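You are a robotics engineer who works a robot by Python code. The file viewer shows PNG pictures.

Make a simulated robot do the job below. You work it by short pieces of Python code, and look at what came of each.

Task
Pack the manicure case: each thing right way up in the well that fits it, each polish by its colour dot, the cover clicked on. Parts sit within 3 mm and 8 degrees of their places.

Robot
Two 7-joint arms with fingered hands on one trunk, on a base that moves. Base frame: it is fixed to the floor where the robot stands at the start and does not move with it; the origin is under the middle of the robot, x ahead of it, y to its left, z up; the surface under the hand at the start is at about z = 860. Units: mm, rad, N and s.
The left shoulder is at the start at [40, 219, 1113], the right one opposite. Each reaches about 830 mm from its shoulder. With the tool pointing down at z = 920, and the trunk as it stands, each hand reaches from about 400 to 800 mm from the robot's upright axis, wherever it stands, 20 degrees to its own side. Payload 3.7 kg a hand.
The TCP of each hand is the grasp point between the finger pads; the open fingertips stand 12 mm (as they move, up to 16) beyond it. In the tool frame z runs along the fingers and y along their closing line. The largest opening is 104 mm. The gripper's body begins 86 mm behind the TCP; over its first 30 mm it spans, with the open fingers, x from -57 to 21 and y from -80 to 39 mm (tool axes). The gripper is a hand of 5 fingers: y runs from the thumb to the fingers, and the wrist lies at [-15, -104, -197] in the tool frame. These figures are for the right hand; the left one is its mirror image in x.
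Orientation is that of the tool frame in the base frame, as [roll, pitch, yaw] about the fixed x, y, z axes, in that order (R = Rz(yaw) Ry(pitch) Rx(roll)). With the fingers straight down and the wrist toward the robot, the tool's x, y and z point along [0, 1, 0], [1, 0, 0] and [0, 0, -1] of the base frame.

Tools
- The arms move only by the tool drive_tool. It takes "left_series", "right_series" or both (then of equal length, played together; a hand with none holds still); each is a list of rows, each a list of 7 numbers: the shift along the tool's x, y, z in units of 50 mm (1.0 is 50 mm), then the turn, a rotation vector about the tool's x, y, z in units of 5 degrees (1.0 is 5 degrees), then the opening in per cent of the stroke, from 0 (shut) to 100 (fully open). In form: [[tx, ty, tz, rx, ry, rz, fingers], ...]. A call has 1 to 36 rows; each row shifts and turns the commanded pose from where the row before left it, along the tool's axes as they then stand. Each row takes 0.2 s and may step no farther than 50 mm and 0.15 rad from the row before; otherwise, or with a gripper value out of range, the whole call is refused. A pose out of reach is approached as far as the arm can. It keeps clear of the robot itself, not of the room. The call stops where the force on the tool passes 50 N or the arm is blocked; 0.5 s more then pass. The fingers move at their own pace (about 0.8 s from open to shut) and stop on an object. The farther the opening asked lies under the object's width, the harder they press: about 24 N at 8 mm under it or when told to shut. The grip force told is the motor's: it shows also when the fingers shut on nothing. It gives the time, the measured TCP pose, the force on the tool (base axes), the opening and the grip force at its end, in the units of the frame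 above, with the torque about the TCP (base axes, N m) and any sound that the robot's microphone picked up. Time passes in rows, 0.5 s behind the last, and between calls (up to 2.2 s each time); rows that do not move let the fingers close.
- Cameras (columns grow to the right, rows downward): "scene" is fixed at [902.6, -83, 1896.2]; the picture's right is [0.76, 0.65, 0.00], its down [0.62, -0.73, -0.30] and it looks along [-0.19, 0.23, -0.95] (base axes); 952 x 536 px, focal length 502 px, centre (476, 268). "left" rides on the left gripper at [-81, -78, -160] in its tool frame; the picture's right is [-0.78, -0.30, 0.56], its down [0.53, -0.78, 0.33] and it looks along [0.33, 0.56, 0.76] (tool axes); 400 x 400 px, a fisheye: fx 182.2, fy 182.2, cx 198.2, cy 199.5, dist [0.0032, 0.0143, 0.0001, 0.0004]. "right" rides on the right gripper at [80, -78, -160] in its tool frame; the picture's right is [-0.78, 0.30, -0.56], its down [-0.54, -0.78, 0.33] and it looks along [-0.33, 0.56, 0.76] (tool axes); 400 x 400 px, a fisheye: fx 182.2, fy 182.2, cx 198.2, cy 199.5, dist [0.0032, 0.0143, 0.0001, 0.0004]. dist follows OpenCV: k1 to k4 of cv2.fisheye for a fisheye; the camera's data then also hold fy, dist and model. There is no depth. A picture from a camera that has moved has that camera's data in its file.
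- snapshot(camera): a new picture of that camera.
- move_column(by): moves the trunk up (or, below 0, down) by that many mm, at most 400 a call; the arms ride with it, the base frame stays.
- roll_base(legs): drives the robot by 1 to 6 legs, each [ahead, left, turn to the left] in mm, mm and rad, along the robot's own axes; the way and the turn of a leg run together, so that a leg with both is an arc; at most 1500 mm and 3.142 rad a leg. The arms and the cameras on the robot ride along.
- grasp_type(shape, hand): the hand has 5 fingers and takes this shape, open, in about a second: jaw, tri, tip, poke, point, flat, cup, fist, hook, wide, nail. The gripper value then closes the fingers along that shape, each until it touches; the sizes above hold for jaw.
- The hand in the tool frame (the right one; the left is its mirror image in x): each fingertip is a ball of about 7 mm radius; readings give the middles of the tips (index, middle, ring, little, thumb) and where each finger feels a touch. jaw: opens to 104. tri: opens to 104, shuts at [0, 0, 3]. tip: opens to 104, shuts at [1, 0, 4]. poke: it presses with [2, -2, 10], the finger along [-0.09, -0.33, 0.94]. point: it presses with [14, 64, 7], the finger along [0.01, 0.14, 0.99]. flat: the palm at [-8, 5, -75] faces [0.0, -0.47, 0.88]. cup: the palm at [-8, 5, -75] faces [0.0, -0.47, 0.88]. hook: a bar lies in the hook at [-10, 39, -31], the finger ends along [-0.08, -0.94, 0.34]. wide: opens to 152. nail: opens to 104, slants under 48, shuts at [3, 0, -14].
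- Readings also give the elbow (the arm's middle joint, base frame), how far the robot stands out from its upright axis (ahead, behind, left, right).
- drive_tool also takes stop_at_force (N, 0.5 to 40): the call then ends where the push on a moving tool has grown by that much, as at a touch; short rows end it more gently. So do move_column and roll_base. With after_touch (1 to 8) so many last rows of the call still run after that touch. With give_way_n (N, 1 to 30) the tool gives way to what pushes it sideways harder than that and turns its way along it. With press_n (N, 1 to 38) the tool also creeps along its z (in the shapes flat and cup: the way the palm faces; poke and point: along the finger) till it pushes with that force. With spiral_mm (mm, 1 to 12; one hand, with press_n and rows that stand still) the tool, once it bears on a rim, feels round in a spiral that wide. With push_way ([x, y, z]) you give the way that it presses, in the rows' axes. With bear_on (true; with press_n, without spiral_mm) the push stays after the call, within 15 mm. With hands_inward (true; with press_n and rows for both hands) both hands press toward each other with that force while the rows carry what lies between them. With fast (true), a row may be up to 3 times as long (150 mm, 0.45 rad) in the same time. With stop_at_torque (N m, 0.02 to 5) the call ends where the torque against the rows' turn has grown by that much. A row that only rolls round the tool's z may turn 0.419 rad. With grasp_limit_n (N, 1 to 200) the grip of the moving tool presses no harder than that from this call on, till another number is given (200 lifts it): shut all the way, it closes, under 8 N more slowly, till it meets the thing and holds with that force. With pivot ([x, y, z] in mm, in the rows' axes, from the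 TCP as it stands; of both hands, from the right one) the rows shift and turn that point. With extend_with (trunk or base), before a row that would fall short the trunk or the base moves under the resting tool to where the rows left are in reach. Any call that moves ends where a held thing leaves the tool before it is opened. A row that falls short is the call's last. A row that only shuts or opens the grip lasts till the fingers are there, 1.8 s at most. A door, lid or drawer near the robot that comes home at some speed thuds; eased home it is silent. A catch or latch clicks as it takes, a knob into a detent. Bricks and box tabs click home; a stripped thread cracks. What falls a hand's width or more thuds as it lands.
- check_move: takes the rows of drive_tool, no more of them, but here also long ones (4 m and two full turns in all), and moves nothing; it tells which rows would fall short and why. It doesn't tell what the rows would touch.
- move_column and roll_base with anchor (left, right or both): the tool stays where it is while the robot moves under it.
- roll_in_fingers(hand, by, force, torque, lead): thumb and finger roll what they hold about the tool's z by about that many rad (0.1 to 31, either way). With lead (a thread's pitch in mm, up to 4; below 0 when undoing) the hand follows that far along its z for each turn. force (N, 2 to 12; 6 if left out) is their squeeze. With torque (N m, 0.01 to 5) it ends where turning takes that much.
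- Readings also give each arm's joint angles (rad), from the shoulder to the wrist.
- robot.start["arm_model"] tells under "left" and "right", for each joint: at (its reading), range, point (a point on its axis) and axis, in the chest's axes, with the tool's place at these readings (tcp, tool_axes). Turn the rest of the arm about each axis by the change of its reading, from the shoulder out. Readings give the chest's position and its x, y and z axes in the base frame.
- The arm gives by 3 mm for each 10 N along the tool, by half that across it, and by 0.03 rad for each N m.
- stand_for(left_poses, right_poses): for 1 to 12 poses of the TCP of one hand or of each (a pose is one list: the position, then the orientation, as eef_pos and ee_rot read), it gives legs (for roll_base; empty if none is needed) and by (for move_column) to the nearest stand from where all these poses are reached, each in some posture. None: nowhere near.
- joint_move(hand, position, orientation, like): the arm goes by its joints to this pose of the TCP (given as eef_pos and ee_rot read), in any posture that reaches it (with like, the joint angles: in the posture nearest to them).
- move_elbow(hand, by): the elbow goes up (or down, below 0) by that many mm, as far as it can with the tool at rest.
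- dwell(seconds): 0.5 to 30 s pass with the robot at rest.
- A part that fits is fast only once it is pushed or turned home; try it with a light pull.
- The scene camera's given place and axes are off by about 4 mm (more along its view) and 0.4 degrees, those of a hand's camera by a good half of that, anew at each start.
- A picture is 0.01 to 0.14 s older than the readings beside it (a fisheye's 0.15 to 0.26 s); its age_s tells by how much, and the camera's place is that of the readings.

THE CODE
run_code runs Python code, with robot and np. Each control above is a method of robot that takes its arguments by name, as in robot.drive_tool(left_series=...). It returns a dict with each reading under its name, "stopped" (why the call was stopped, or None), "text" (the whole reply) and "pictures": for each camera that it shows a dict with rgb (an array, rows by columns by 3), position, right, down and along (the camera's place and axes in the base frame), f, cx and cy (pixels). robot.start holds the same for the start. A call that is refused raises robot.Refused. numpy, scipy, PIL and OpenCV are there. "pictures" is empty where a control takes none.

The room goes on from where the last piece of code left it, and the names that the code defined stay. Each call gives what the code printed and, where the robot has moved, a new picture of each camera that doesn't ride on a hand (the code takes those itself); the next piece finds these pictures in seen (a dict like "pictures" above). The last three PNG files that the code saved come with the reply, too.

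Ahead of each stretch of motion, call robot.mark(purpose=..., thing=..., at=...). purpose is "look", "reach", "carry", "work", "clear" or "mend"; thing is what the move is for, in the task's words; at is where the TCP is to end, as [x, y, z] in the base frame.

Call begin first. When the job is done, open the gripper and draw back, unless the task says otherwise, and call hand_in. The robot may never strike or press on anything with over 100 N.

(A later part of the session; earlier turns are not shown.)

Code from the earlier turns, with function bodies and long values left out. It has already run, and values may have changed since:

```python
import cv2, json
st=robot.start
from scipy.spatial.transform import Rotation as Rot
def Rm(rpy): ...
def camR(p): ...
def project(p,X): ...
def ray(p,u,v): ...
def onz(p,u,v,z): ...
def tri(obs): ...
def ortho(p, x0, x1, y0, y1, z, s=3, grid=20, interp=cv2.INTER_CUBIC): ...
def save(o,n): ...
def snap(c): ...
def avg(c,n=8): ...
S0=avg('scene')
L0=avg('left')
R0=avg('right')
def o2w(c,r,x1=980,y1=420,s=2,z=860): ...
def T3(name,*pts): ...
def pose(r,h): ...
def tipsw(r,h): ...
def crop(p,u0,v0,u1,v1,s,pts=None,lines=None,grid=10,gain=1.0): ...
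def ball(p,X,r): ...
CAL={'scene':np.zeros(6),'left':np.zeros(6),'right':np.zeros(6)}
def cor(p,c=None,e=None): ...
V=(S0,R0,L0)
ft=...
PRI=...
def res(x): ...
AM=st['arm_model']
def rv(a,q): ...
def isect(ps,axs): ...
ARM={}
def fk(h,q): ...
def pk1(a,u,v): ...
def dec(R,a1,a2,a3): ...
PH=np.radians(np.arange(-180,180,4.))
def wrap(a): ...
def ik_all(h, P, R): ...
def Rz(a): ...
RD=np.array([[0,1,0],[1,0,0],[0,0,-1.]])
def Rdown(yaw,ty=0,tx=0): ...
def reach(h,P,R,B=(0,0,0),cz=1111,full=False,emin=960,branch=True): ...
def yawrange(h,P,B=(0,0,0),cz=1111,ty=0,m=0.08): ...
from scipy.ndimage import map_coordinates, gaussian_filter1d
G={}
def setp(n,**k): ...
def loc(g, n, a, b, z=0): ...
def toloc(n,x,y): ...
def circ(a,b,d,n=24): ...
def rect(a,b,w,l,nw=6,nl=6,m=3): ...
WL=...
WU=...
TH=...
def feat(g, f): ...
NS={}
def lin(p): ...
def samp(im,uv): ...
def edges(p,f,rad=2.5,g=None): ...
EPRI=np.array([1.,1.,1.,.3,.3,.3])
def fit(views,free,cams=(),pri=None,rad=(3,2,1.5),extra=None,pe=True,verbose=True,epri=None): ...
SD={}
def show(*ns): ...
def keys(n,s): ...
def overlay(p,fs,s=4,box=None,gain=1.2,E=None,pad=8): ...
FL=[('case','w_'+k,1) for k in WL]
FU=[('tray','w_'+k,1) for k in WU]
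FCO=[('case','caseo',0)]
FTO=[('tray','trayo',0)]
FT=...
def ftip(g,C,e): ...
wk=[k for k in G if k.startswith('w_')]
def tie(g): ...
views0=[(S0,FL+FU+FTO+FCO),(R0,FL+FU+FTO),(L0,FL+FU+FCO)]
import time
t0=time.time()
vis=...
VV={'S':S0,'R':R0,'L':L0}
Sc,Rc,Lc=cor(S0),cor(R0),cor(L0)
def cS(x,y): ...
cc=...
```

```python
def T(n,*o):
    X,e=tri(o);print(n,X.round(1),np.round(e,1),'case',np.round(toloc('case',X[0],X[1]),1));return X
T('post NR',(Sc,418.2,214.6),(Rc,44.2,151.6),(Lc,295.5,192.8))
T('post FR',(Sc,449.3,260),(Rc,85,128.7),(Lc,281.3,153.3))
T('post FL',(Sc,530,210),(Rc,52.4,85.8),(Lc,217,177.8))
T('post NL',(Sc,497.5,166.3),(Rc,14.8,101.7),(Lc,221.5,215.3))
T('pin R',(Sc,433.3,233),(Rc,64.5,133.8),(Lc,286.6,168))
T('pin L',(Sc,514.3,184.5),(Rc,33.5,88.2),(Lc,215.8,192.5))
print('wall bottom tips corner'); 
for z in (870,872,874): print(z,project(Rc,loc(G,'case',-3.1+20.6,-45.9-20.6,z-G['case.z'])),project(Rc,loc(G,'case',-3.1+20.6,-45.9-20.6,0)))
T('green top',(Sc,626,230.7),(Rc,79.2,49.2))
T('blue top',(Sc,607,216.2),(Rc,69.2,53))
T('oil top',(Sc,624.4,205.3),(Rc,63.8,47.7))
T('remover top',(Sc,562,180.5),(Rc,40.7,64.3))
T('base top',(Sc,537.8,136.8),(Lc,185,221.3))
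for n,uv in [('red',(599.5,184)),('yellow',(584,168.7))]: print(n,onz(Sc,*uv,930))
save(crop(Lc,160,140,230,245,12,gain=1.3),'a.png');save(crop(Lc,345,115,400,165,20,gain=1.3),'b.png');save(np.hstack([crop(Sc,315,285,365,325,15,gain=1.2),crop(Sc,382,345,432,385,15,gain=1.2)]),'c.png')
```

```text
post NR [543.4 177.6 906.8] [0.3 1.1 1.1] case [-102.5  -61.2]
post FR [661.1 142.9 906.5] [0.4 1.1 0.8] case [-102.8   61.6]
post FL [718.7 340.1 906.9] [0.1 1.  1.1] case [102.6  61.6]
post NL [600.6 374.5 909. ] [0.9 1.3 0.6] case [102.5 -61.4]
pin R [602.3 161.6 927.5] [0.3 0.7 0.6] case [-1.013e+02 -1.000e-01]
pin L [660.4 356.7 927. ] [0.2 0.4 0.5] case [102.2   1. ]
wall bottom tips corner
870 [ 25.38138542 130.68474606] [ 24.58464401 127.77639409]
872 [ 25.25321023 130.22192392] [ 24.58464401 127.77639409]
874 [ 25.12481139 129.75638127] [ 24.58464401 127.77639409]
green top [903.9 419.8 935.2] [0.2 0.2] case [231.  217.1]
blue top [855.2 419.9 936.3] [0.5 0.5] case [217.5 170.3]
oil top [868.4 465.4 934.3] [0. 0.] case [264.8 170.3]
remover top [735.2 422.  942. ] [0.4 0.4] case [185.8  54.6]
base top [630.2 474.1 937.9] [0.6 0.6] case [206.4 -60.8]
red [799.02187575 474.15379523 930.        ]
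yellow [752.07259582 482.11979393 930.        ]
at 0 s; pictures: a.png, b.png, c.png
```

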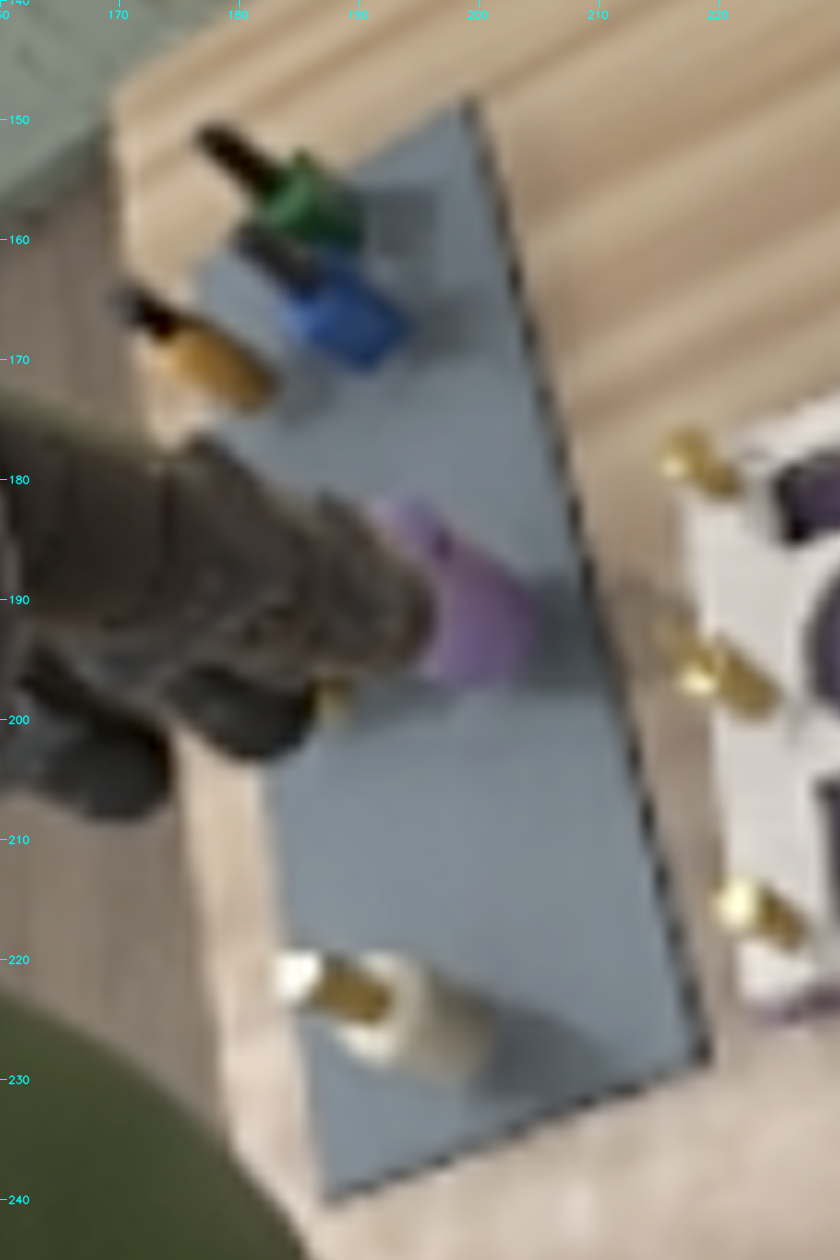

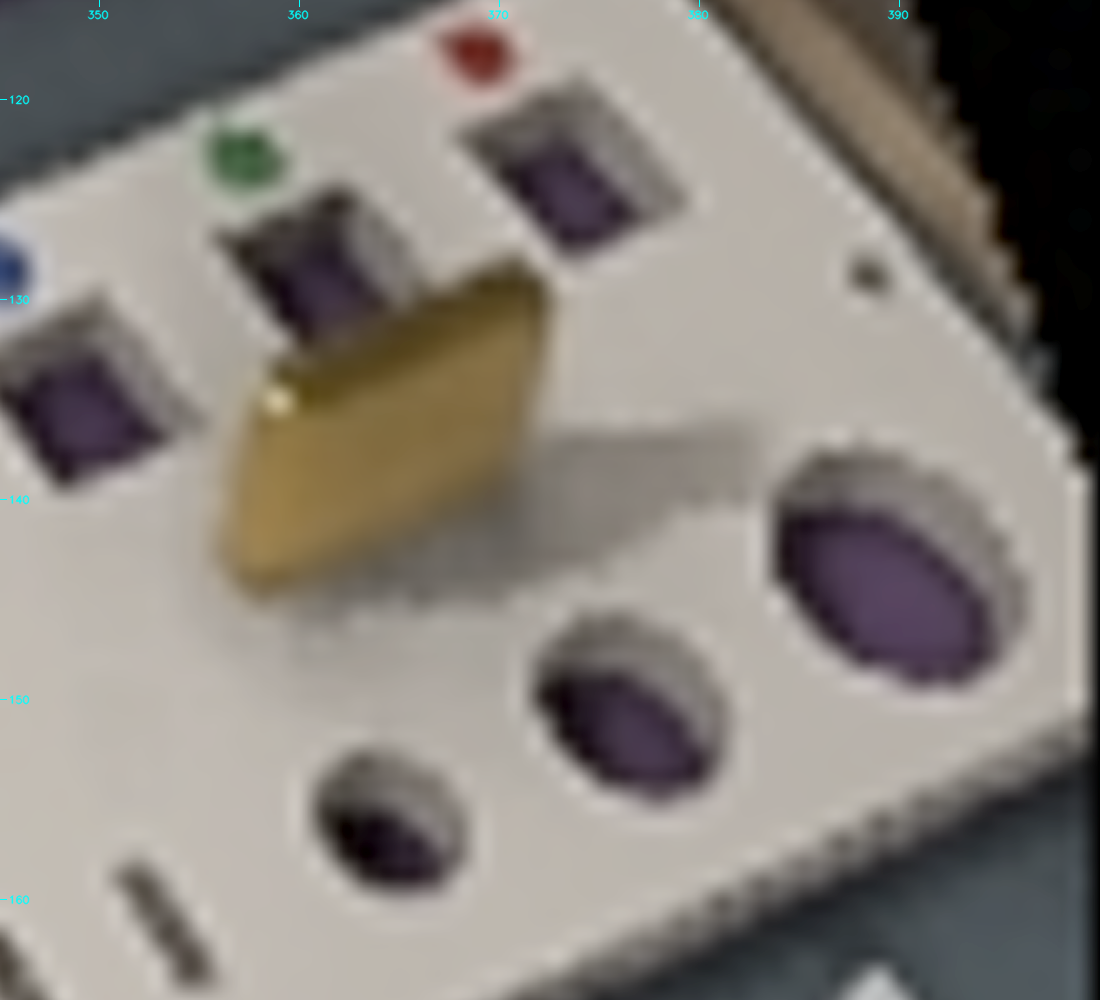

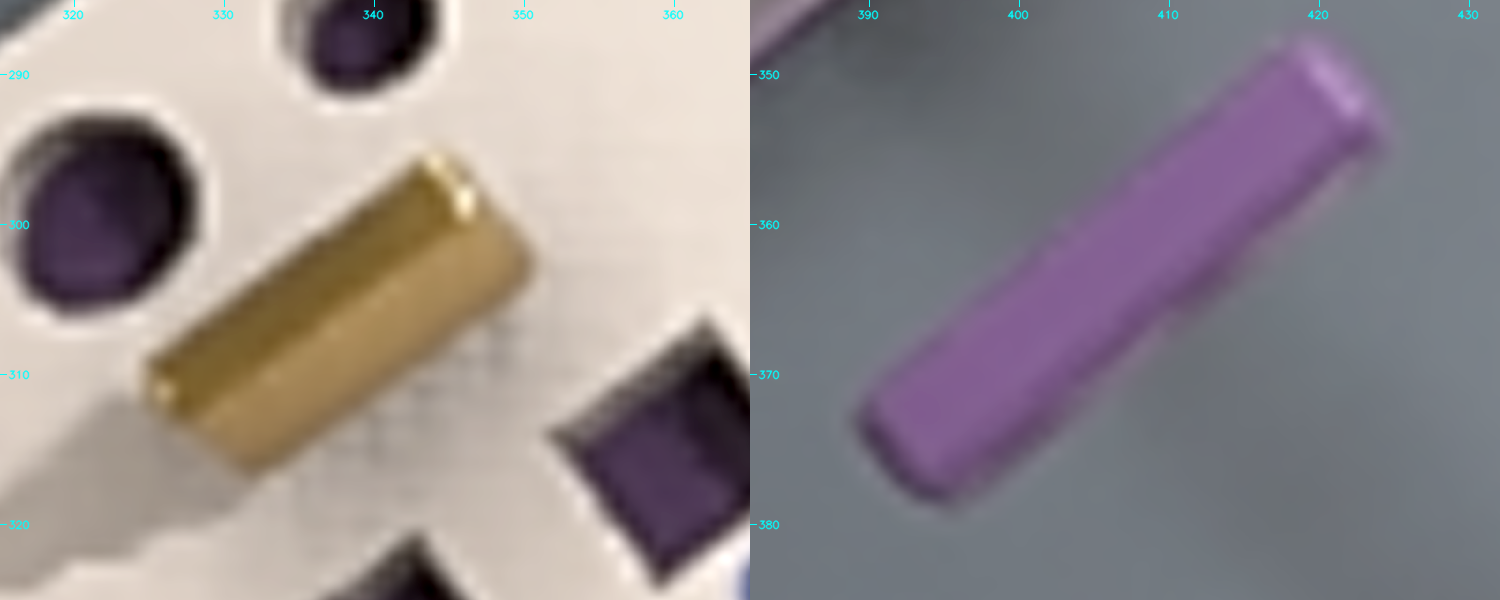

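```python
T('tray handle',(Sc,336.3,304.3),(Lc,365.5,131.8))
T('cover handle',(Sc,406.3,362.8),(Lc,310.5,70))
def wellP(k,z=None,fr=None):
    fr=fr or ('case' if k in WL else 'tray');P=loc(G,fr,G['w_'+k+'.a'],G['w_'+k+'.b'])
    if z is not None: P[2]=z
    return P
def oP(k,z=None): return np.array([G[k+'.x'],G[k+'.y'],G[k+'.z'] if z is None else z])
for k in ['pumice','cream','buffer']: print('L',k,yawrange('left',oP(k,890)),yawrange('left',wellP(k,895)))
def uv2xy(u,v): t=np.radians(-9.6);return u*np.cos(t)-v*np.sin(t),u*np.sin(t)+v*np.cos(t)
for (u,v,hd) in [(75,40,35),(75,60,45),(75,60,55)]:
  B=(*uv2xy(u,v),hd);print('stand',np.round(B))
  for cz in (1150,):
    for k in ['gold1','gold2','pads','brush','tips','wax']: print(cz,k,yawrange('right',oP(k,890),B,cz),yawrange('right',wellP(k,895),B,cz))
    for n,P in [('cover',(754,-71,1012)),('park',(860,205,1008)),('tray',(556,-76,915)),('trayto',(631,259,955)),('fA',(917,-182,875)),('fB',(753,-213,875))]: print(n,yawrange('right',P,B,cz))
```

```text
tray handle [555.9 -75.3 927.6] [0.9 0.9] case [-341.7   21.7]
cover handle [ 753.9  -71.4 1018.3] [0. 0.] case [-282.6  210.7]
L pumice [(-180, 100), (135, 175)] [(-80, 120)]
L cream [(-110, 100)] [(-90, 105)]
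L buffer [(-180, 120), (150, 175)] [(-40, 70)]
stand [81. 27. 35.]
1150 gold1 [(-180, -115), (-100, 175)] [(-65, 135)]
1150 gold2 [(-60, 65)] [(-85, 155)]
1150 pads [(-80, 55)] [(-40, 115)]
1150 brush [(-60, 50)] [(-95, 150)]
1150 tips [(-25, 35)] [(-85, 165)]
1150 wax [(-25, 25)] [(-180, -120), (-85, 175)]
cover [(-130, 135)]
park [(15, 25)]
tray [(-180, -110), (-65, -40), (40, 175)]
trayto [(-75, 150)]
fA [(-45, 20)]
fB [(-150, 115)]
stand [84. 47. 45.]
1150 gold1 [(-180, 175)] [(-105, 175)]
1150 gold2 [(-85, 80)] [(-180, -110), (-90, 175)]
1150 pads [(-100, 65)] [(-70, 145)]
1150 brush [(-80, 65)] [(-180, 175)]
1150 tips [(-55, 60)] [(-180, -120), (-85, 175)]
1150 wax [(-55, 45)] [(-180, -100), (-65, 175)]
cover [(-155, 150)]
park [(-35, 70)]
tray [(-180, -110), (-65, -65), (50, 175)]
trayto [(-180, -160), (-115, -110), (-100, 175)]
fA [(-65, 30)]
fB [(-170, 125)]
stand [84. 47. 55.]
1150 gold1 [(-180, 175)] [(-180, 175)]
1150 gold2 [(-100, 85)] [(-180, -100), (-75, 175)]
1150 pads [(-110, 65)] [(-100, 175)]
1150 brush [(-95, 70)] [(-180, -90), (-80, 175)]
1150 tips [(-70, 70)] [(-180, -105), (-65, 175)]
1150 wax [(-70, 55)] [(-180, -95), (-50, 175)]
cover [(-175, 165)]
park [(-55, 85)]
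tray [(-180, -85), (55, 175)]
trayto [(-180, -100), (-85, 175)]
fA [(-75, 35)]
fB [(-180, 135), (170, 175)]
at 0 s; pictures: none, as the robot has not moved
```

```python
from scipy.spatial.transform import Slerp
ST=dict(st);CMD={h:pose(st,h) for h in ('left','right')};OPN={'left':100.,'right':100.}
def upd(r):
    for k,v in r.items():
        if k not in('pictures',): ST[k]=v
    return r
def cur(h): return pose(ST,h)
def pct(mm): return float(np.clip(mm/1.04,0,100))
def ang(Ra,Rb): return np.linalg.norm(Rot.from_matrix(Ra.T@Rb).as_rotvec())
def slerp(Ra,Rb,f): return Ra@Rot.from_rotvec(Rot.from_matrix(Ra.T@Rb).as_rotvec()*f).as_matrix()
def path(start,wps,blend=40,v=42,w=.135,acc=12,vend=4,n=None):
    # start,wps: (P,R,opening%). corners are rounded; returns the poses of the rows
    W=[start]+list(wps);K=v/w
    dist=lambda a,b:max(np.hypot(np.linalg.norm(a[0]-b[0]),0),K*ang(a[1],b[1]),1e-6)
    mix=lambda a,b,f:(a[0]+(b[0]-a[0])*f,slerp(a[1],b[1],f),a[2]+(b[2]-a[2])*f)
    W=[(np.array(a[0],float),a[1],a[2]) for a in W];D=[dist(W[i],W[i+1]) for i in range(len(W)-1)]
    bl=[blend]*len(W) if np.isscalar(blend) else [0]+list(blend)+[0]
    pts=[W[0]]
    def seg(a,b):
        m=max(int(dist(a,b)/3),1)
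        for f in np.arange(1,m+1)/m: pts.append(mix(a,b,f))
    for i in range(1,len(W)-1):
        fa=min(bl[i]/D[i-1],.5 if i>1 else .8);fb=min(bl[i]/D[i],.5 if i<len(W)-2 else .8)
        a=mix(W[i],W[i-1],fa);b=mix(W[i],W[i+1],fb);seg(pts[-1],a)
        for f in np.arange(1,21)/20: pts.append(mix(mix(a,W[i],f),mix(W[i],b,f),f))
    seg(pts[-1],W[-1])
    s=np.r_[0,np.cumsum([dist(pts[i],pts[i+1]) for i in range(len(pts)-1)])]
    vv=np.minimum(v,np.sqrt(vend**2+2*acc*np.minimum(s,s[-1]-s)));t=np.r_[0,np.cumsum(np.diff(s)*2/(vv[1:]+vv[:-1]))]
    n=max(n or 0,int(np.ceil(t[-1]-1e-6)),1);out=[]
    for tt in np.arange(1,n+1)/n*t[-1]:
        x=np.interp(tt,t,np.arange(len(t)));i=min(int(x),len(pts)-2);out.append(mix(pts[i],pts[i+1],x-i))
    return out
def torows(P,R,ps):
    rows=[]
    for P2,R2,o in ps:
        rows.append([*map(float,R.T@(P2-P)/50),*map(float,np.degrees(Rot.from_matrix(R.T@R2).as_rotvec())/5),float(np.clip(o,0,100))]);P,R=P2,R2
    return rows
def yawof(R): return np.degrees(np.arctan2(R[1,1],R[0,1]))
def rep(h,r=None):
    P,R=cur(h);Pc,Rc_=CMD[h]
    print('%s t=%.1f P'%(h,ST['clock']),P.round(1),'yaw %.1f'%yawof(R),'err',(P-Pc).round(1),np.degrees(Rot.from_matrix(R@Rc_.T).as_rotvec()).round(2),'F',ST[h+'_wrist_force'],'open',ST[h+'_opening'],'grip',ST[h+'_gripper_force'],'| stopped:',r and r['stopped'])
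    if r:
        for l in r['text'].split('\n'):
            k=l.split(':')[0]
            if not any(k.endswith(s) for s in ('clock','eef_pos','ee_rot','wrist_force','moment','opening','gripper_force','shape','fingertips','joint angles','elbow','(down, up)','heading','stands out','chest position','chest axes')): print('   ',l)
def plan(h,wps,o0=None,**k):
    o=OPN[h] if o0 is None else o0;W=[];oo=o
    for x in wps:
        oo=x[2] if len(x)>2 else oo;W.append((x[0],x[1],oo))
    return path((*CMD[h],o),W,**k)
def check(h,ps):
    rows=torows(*CMD[h],ps);r=robot.check_move(**{h+'_series':rows});return r['text']
def run(h,ps,quiet=False,**kw):
    rows=torows(*CMD[h],ps);r=upd(robot.drive_tool(**{h+'_series':rows},**kw));OPN[h]=rows[-1][6]
    CMD[h]=(ps[-1][0].copy(),ps[-1][1].copy())
    if not quiet: rep(h,r)
    if r['stopped'] or 'press_n' in kw: CMD[h]=cur(h)
    return r
def hold(h,o,n=1,**kw): return run(h,[(*CMD[h],o)]*n,**kw)
def look(c,n=4):
    ps=[snap(c) for _ in range(n)];p=dict(ps[0]);p['rgb']=np.clip(np.mean([q['rgb'].astype(float) for q in ps],0)+.5,0,255).astype(np.uint8);p['cam']=c
    p['st']=dict(ST)
    return p
hov=oP('pumice',955)
robot.mark(purpose='reach',thing='pumice stone',at=oP('pumice',888).tolist())
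r=upd(robot.grasp_type(shape='tri',hand='left'));print(r['text'])
ps=plan('left',[((450,150,1080),Rdown(-60),70),(hov,Rdown(G['pumice.t']-180),pct(54))],blend=120)
print(len(ps),check('left',ps))
```

```text
clock: 0.9
left_eef_pos: [453.3, 316.5, 1177.3]
left_ee_rot: [-3.14, 0.003, 1.57]
left_wrist_force: [0.0, -0.6, 0.4]
left_moment: [0.04, -0.02, 0.0]
left_opening: 101.7
left_gripper_force: 0.0
left_shape: tri
left_fingertips: [[-8.8, 58.1, 3.2], [8.6, 59.2, 4.1], [24.9, -7.7, -50.7], [37.7, -7.9, -56.2], [-0.3, -58.6, 1.5]]
left_joint angles: [1.655, 0.949, -0.707, 1.761, 1.309, -1.998, 0.616]
left_elbow: [233.2, 471.1, 1144.8]
right_eef_pos: [473.7, -130.9, 1144.5]
right_ee_rot: [-3.138, 0.002, 1.571]
right_wrist_force: [-0.8, 0.6, 1.1]
right_moment: [-0.02, 0.03, -0.02]
right_opening: 103.9
right_gripper_force: 0.1
right_shape: jaw
right_fingertips: [[5.1, 57.8, 2.8], [-11.1, 58.4, 4.7], [-27.7, 59.7, 0.2], [-42.6, 57.3, -19.0], [-0.3, -58.5, 2.5]]
right_joint angles: [1.684, 0.541, -0.902, 1.82, 1.187, -2.012, 1.038]
right_elbow: [315.8, -371.8, 1157.2]
trunk travel left (down, up): [-350.0, 121.0]
robot x, y, heading: [-0.7, -0.0, -0.003]
stands out: [550.0, 374.0, 549.0, 444.0]
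chest position: [1.9, 0.8, 1111.1]
chest axes: [[1.0, 0.0, -0.0019], [0.0, 1.0, -0.0008], [0.0019, 0.0008, 1.0]]
18 every row is in reach
left fingertips at the last pose, as now bent (base frame): [[414.0, -58.0, 952.0], [431.0, -65.0, 952.0], [468.0, -7.0, 1006.0], [479.0, -11.0, 1012.0], [462.0, 49.0, 954.0]]
at 1 s; pictures: scene
```

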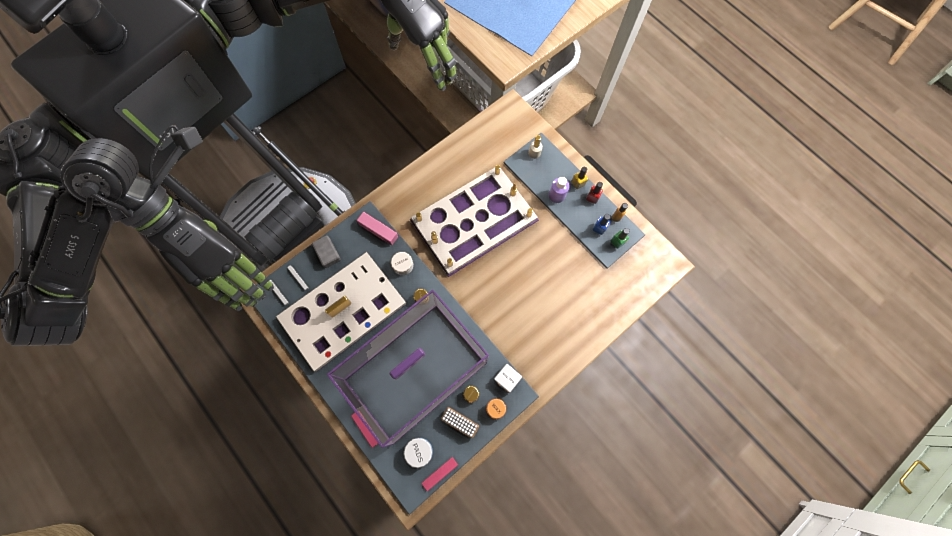

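```python
r=run('left',ps);print(ST['left_fingertips'],ST['left_joint angles'],ST['chest position'])
L1=look('left')
save(overlay(L1,FL+FU+FTO+FCO+list(FT.values()),3.2,box=(0,0,400,400),gain=1.4),'a.png')
```

```text
left t=5.5 P [442.6  -6.7 956.1] yaw -109.6 err [ 0.6 -1.5  1.1] [0.18 0.06 0.23] F [0.4, 0.1, 0.3] open 53.9 grip 0.0 | stopped: None
    left joints allow a turn about the tool's z of: [1.745, -2.967]
[[-8.4, 34.2, 4.1], [9.7, 34.8, 3.6], [24.9, -7.5, -55.0], [36.9, -7.4, -62.0], [0.3, -35.0, 3.7]] [1.283, 0.328, -0.993, 1.517, 1.723, -1.573, -0.768] [3.2, -0.4, 1110.9]
at 6 s; pictures: scene, a.png
```

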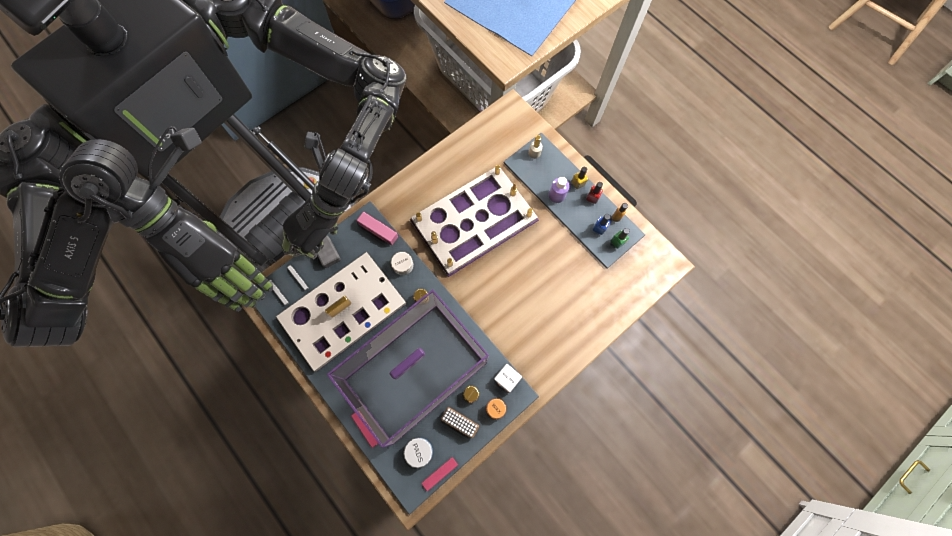

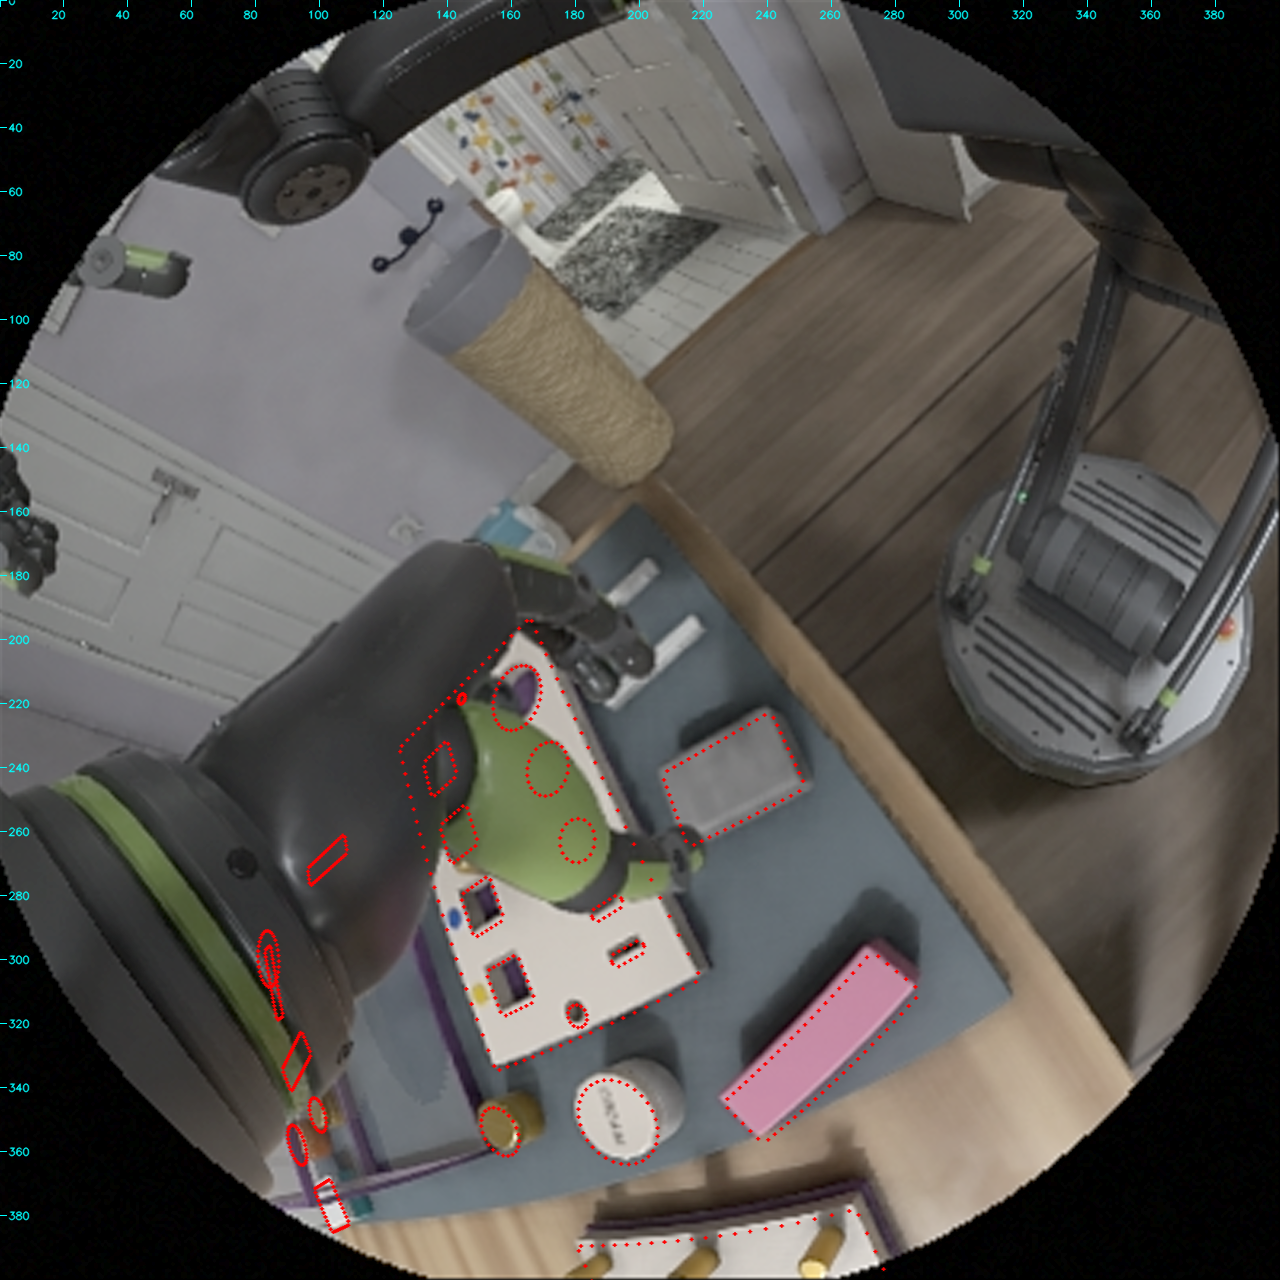

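```python
def handcaps(h,tips):
    # capsules in the tool frame (a,b,r)
    tips=np.array(tips,float);m=1 if h=='right' else -1;C=[]
    t=tips[4];b=np.array([2*m,-42,-88.]);mid=np.array([1*m,t[1]*.42-33,-62]);j1=np.array([0,t[1]*.6-30,-38]);j2=np.array([0,t[1]*.85-19,-13])
    C+=[(b,mid,19),(mid,j1,14),(j1,j2,10),(j2,t,8)]
    for i,x in enumerate([11,-10,-29,-47]):
        t=tips[i];k=np.array([x*m,28,-88.])
        if t[2]<-35: p1=np.array([x*m,40,-48.]);p2=np.array([t[0],12,-35.])
        else: p1=np.array([(x*m+t[0])/2,t[1]*.42+34,-46]);p2=np.array([t[0],t[1]*.8+17,-14+t[2]*.6])
        C+=[(k,p1,10.5),(p1,p2,9),(p2,t,7.5)]
    return C
PALM=np.array([(0,243),(30,230),(57,231),(100,188),(135,165),(152,165),(164,190),(162,205),(150,222),(144,265),(132,300),(114,317),(107,347),(82,383),(60,400),(0,400)],float)
def addmask(p,extra=()):
    h=p['cam'];q=cor(p);P,R=pose(p['st'],h);m=np.zeros((400,400),np.uint8)
    pl=PALM.copy()
    if h=='right': pl[:,0]=395-pl[:,0];pl[:,1]-=3
    cv2.fillPoly(m,[pl.astype(np.int32)],1)
    for a,b,r in handcaps(h,p['st'][h+'_fingertips']):
        uv=np.vstack([project(q,ball(q,P+R@x,r+1.5)) for x in (a,b)]);cv2.fillConvexPoly(m,cv2.convexHull(uv.round().astype(np.int32)),1)
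    for X in extra:
        cv2.fillConvexPoly(m,cv2.convexHull(project(q,X).round().astype(np.int32)),1)
    p['mask']=cv2.dilate(m,np.ones((3,3),np.uint8));return p
L0['st']=R0['st']=st
for p in (L0,R0,L1): addmask(p)
def mview(p,box=(100,130,300,330),s=3.7):
    q=dict(p);im=p['rgb'].copy();e=cv2.morphologyEx(p['mask'],cv2.MORPH_GRADIENT,np.ones((2,2),np.uint8));im[e>0]=(255,0,0);q['rgb']=im
    return crop(cor(q),*box,s,gain=1.5,grid=20)
save(np.hstack([mview(L1),mview(R0)]),'a.png')
NEAR=['cream','buffer','pumice','gold1']
VIEWS=[(S0,FL+FU+FTO+FCO+[FT[k] for k in ['cream','buffer','pumice']]),(R0,FL+FU+FTO+[FT[k] for k in NEAR]),(L0,FL+FU+FCO+[FT[k] for k in NEAR]),(L1,FU+FTO+[FT[k] for k in NEAR])]
def thingkeys(ks): return sum([keys(k,'xyz')+([k+'.t'] if 's_'+k+'.l' in G else [])+keys('s_'+k,'wl') for k in ks],[])
def ftip(g,C,e):
    return np.concatenate([(project(cor(V[j],C[V[j]['cam']],np.zeros(6)),P)-uv)/s for j,P,uv,s in ft])
E=fit(VIEWS,keys('case','xyzt')+keys('tray','xyzt')+thingkeys(NEAR)+keys('caseo','wl')+keys('trayo','abwl'),cams=('scene','right','left'),extra=lambda g,C,e:ftip(g,C,e),rad=(2.5,1.5))
show('case','tray',*NEAR,*['s_'+k for k in NEAR]);print([p['e'].round(2) for p in (R0,L0,L1)])
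save(overlay(L1,FU+FTO+[FT[k] for k in NEAR],7,box=(140,190,320,400),gain=1.4),'b.png')
```

```text
fit [('scene', 861, 0.21), ('right', 790, 0.24), ('left', 784, 0.25), ('left', 221, 0.26)]
scene [ 3.9 12.6 -1.3  2.7 -0.1  1.8] [2.4 2.1 1.8 2.2 2.5 0.9]
right [-6.6  1.  -5.6  2.   0.1 -3.6] [2.3 2.2 1.7 0.8 0.8 1. ]
left [-2.9 -0.6 -1.9  1.7 -1.1  1.7] [1.8 1.5 1.5 0.6 0.6 0.7]
case x=629.6(0.5) y=258.1(0.5) z=882.6(0.9) t=-16.2(0.1)
tray x=555.5(0.5) y=-76.4(0.5) z=888.1(0.8) t=-11.2(0.1)
cream x=582.7(0.5) y=77.9(0.5) z=897.9(0.9) t=0.0(0.0)
buffer x=487.7(0.4) y=102.1(0.4) z=894.7(1.0) t=97.1(0.2)
pumice x=441.3(0.5) y=-6.2(0.4) z=892.8(1.0) t=70.3(0.4)
gold1 x=660.0(0.9) y=50.2(0.6) z=895.2(1.2) t=0.0(0.0)
s_cream w=42.5(0.3)
s_buffer w=88.4(0.5) l=23.9(0.2)
s_pumice w=56.8(0.4) l=35.9(0.3)
s_gold1 w=28.4(0.5)
[array([-0.6 ,  0.42, -0.33,  0.18,  0.12, -0.09]), array([ 0.26, -0.09, -0.27,  0.04, -0.05,  0.12]), array([-0.56,  0.34,  0.11,  0.11,  0.1 , -0.11])]
at 6 s; pictures: a.png, b.png
```

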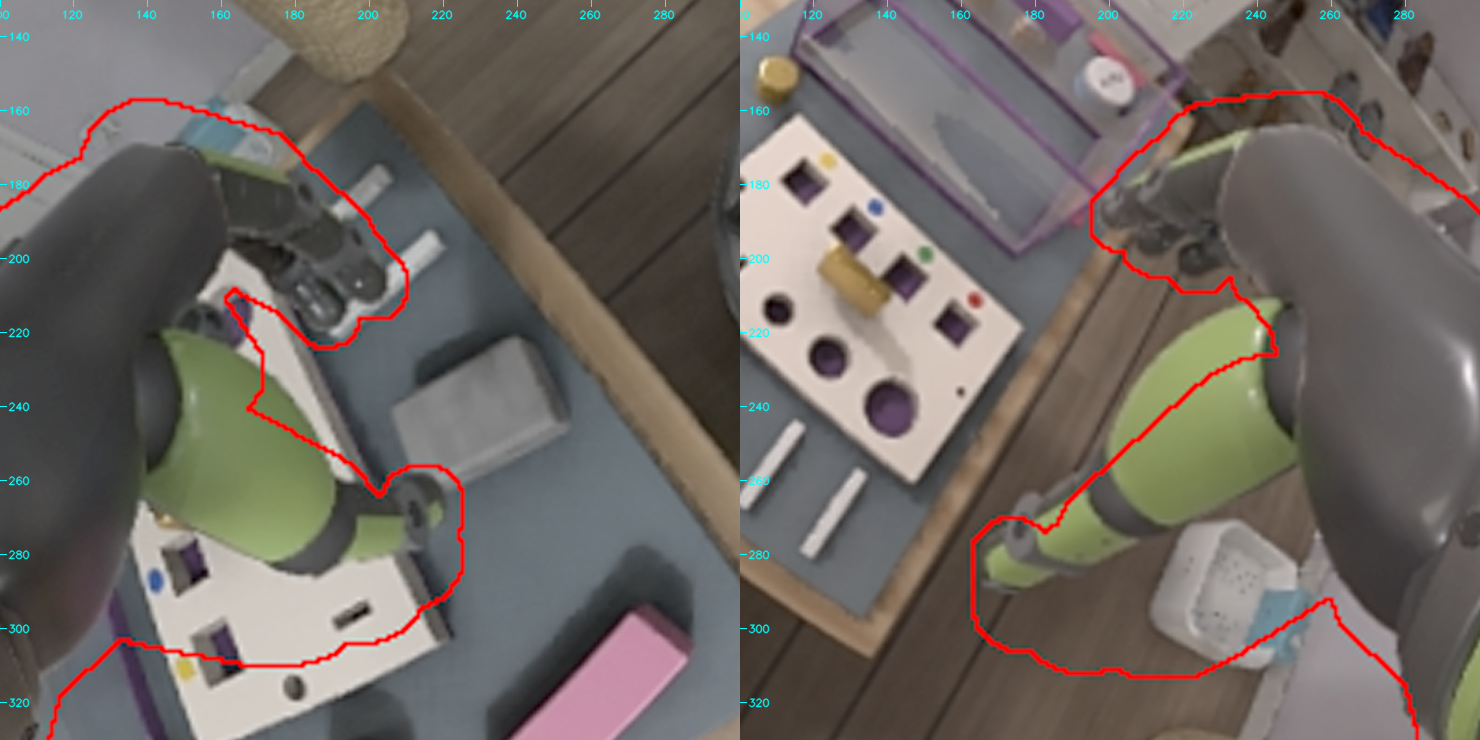

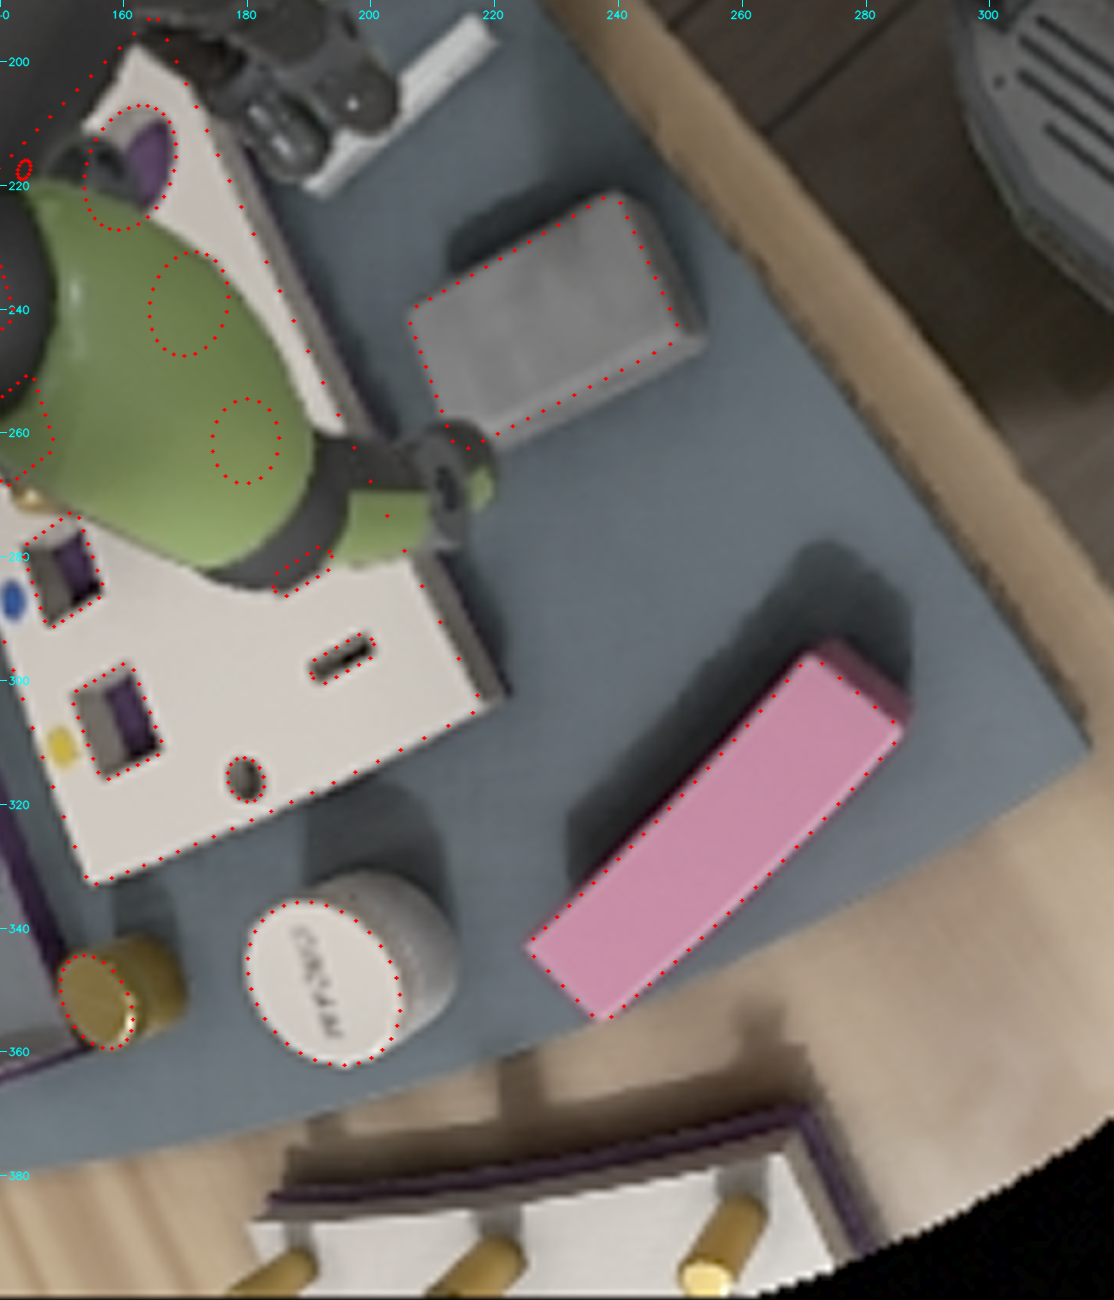

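```python
def handcaps(h,tips):
    tips=np.array(tips,float);m=1 if h=='right' else -1;C=[]
    t=tips[4];b=np.array([1*m,-26,-92.]);mid=np.array([0,t[1]*.33-21,-64]);j1=np.array([0,t[1]*.55-23,-40]);j2=np.array([0,t[1]*.78-20,-11])
    C+=[(b,mid,14.5),(mid,j1,11),(j1,j2,8),(j2,t,7.5)]
    for i,x in enumerate([11,-10,-29,-47]):
        t=tips[i];k=np.array([x*m,26,-88.])
        if t[2]<-35: p1=np.array([x*m*.9,30,-45.]);p2=np.array([t[0],6,-38.])
        else: p1=np.array([(x*m+t[0])/2,t[1]*.42+28,-44]);p2=np.array([t[0],t[1]*.8+14,-14+t[2]*.6])
        C+=[(k,p1,9.5),(p1,p2,8),(p2,t,7.3)]
    return C
for p in (L0,R0,L1): addmask(p)
save(np.hstack([mview(L1),mview(R0)]),'a.png')
def go(h,wps,chk=False,kw={},**k):
    CMD[h]=cur(h);ps=plan(h,wps,**k)
    if chk:
        t=check(h,ps)
        if not t.startswith('every row is in reach'): print(t);raise RuntimeError('reach')
    return run(h,ps,**kw)
def grip(h,o,**kw):
    CMD[h]=cur(h);r=hold(h,o,**kw);print('   tips',ST[h+'_fingertips']);return r
Pg=oP('pumice');Pg[2]+=-5.5+4
go('left',[(Pg,Rdown(G['pumice.t']-180))],v=25,acc=8,vend=2)
L2=addmask(look('left'))
save(overlay(L2,FU+FTO+[FT[k] for k in NEAR],7,box=(140,190,320,400),gain=1.4),'b.png')
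```

```text
left t=7.1 P [441.6  -5.1 891.3] yaw -109.6 err [0.3 1.1 0. ] [-0.05 -0.04  0.06] F [0.6, 0.2, -0.4] open 53.9 grip 0.1 | stopped: None
    left joints allow a turn about the tool's z of: [2.269, -3.491]
at 7 s; pictures: scene, a.png, b.png
```

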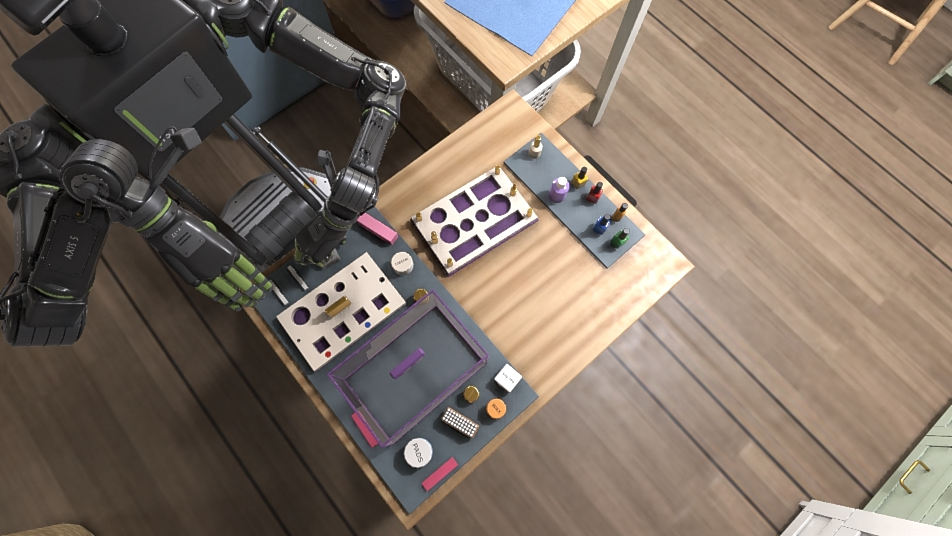

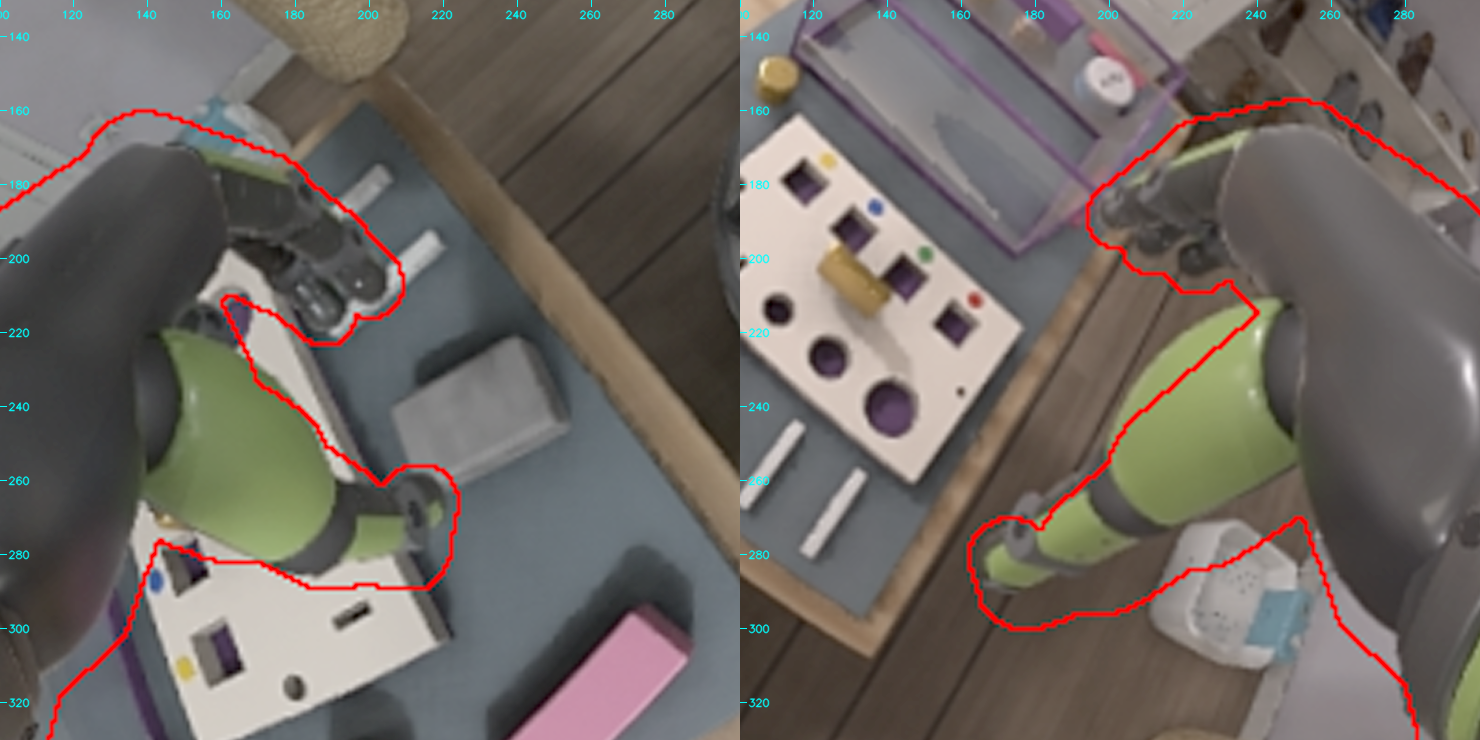

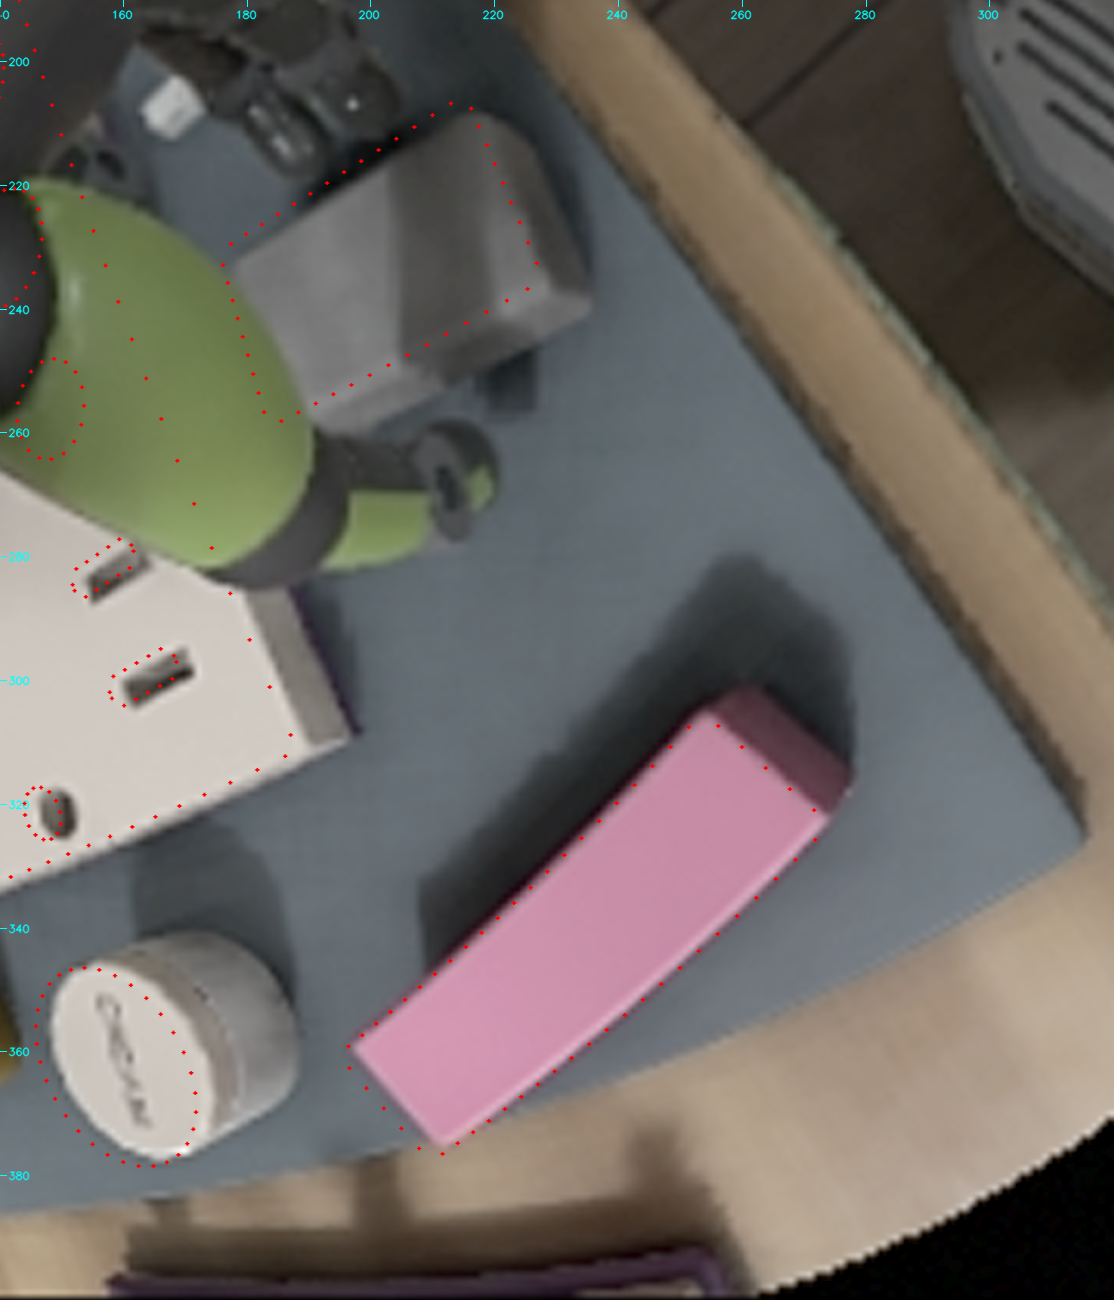

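```python
r=robot.snapshot(camera='left');print(r['text'],r.get('taken'));print({k:v for k,v in r['pictures']['left'].items() if k in('position','age_s','right','along')},L2['position'],L2['age_s'],L2['right'],L2['along'])
L2b=addmask(look('left'))
print(np.abs(L2b['rgb'].astype(float)-L2['rgb']).mean())
save(overlay(L2b,FU+FTO+[FT[k] for k in NEAR],7,box=(140,190,320,400),gain=1.4),'b.png')
```

```text
taken 
{'position': array([ 392.1,   94.8, 1050.7]), 'right': array([-0.6322,  0.5383, -0.5572]), 'along': array([ 0.1281, -0.6367, -0.7604]), 'age_s': 0.253} [ 392.1   94.8 1050.7] 0.253 [-0.6322  0.5383 -0.5572] [ 0.1281 -0.6367 -0.7604]
1.4464375
at 7 s; pictures: b.png
```

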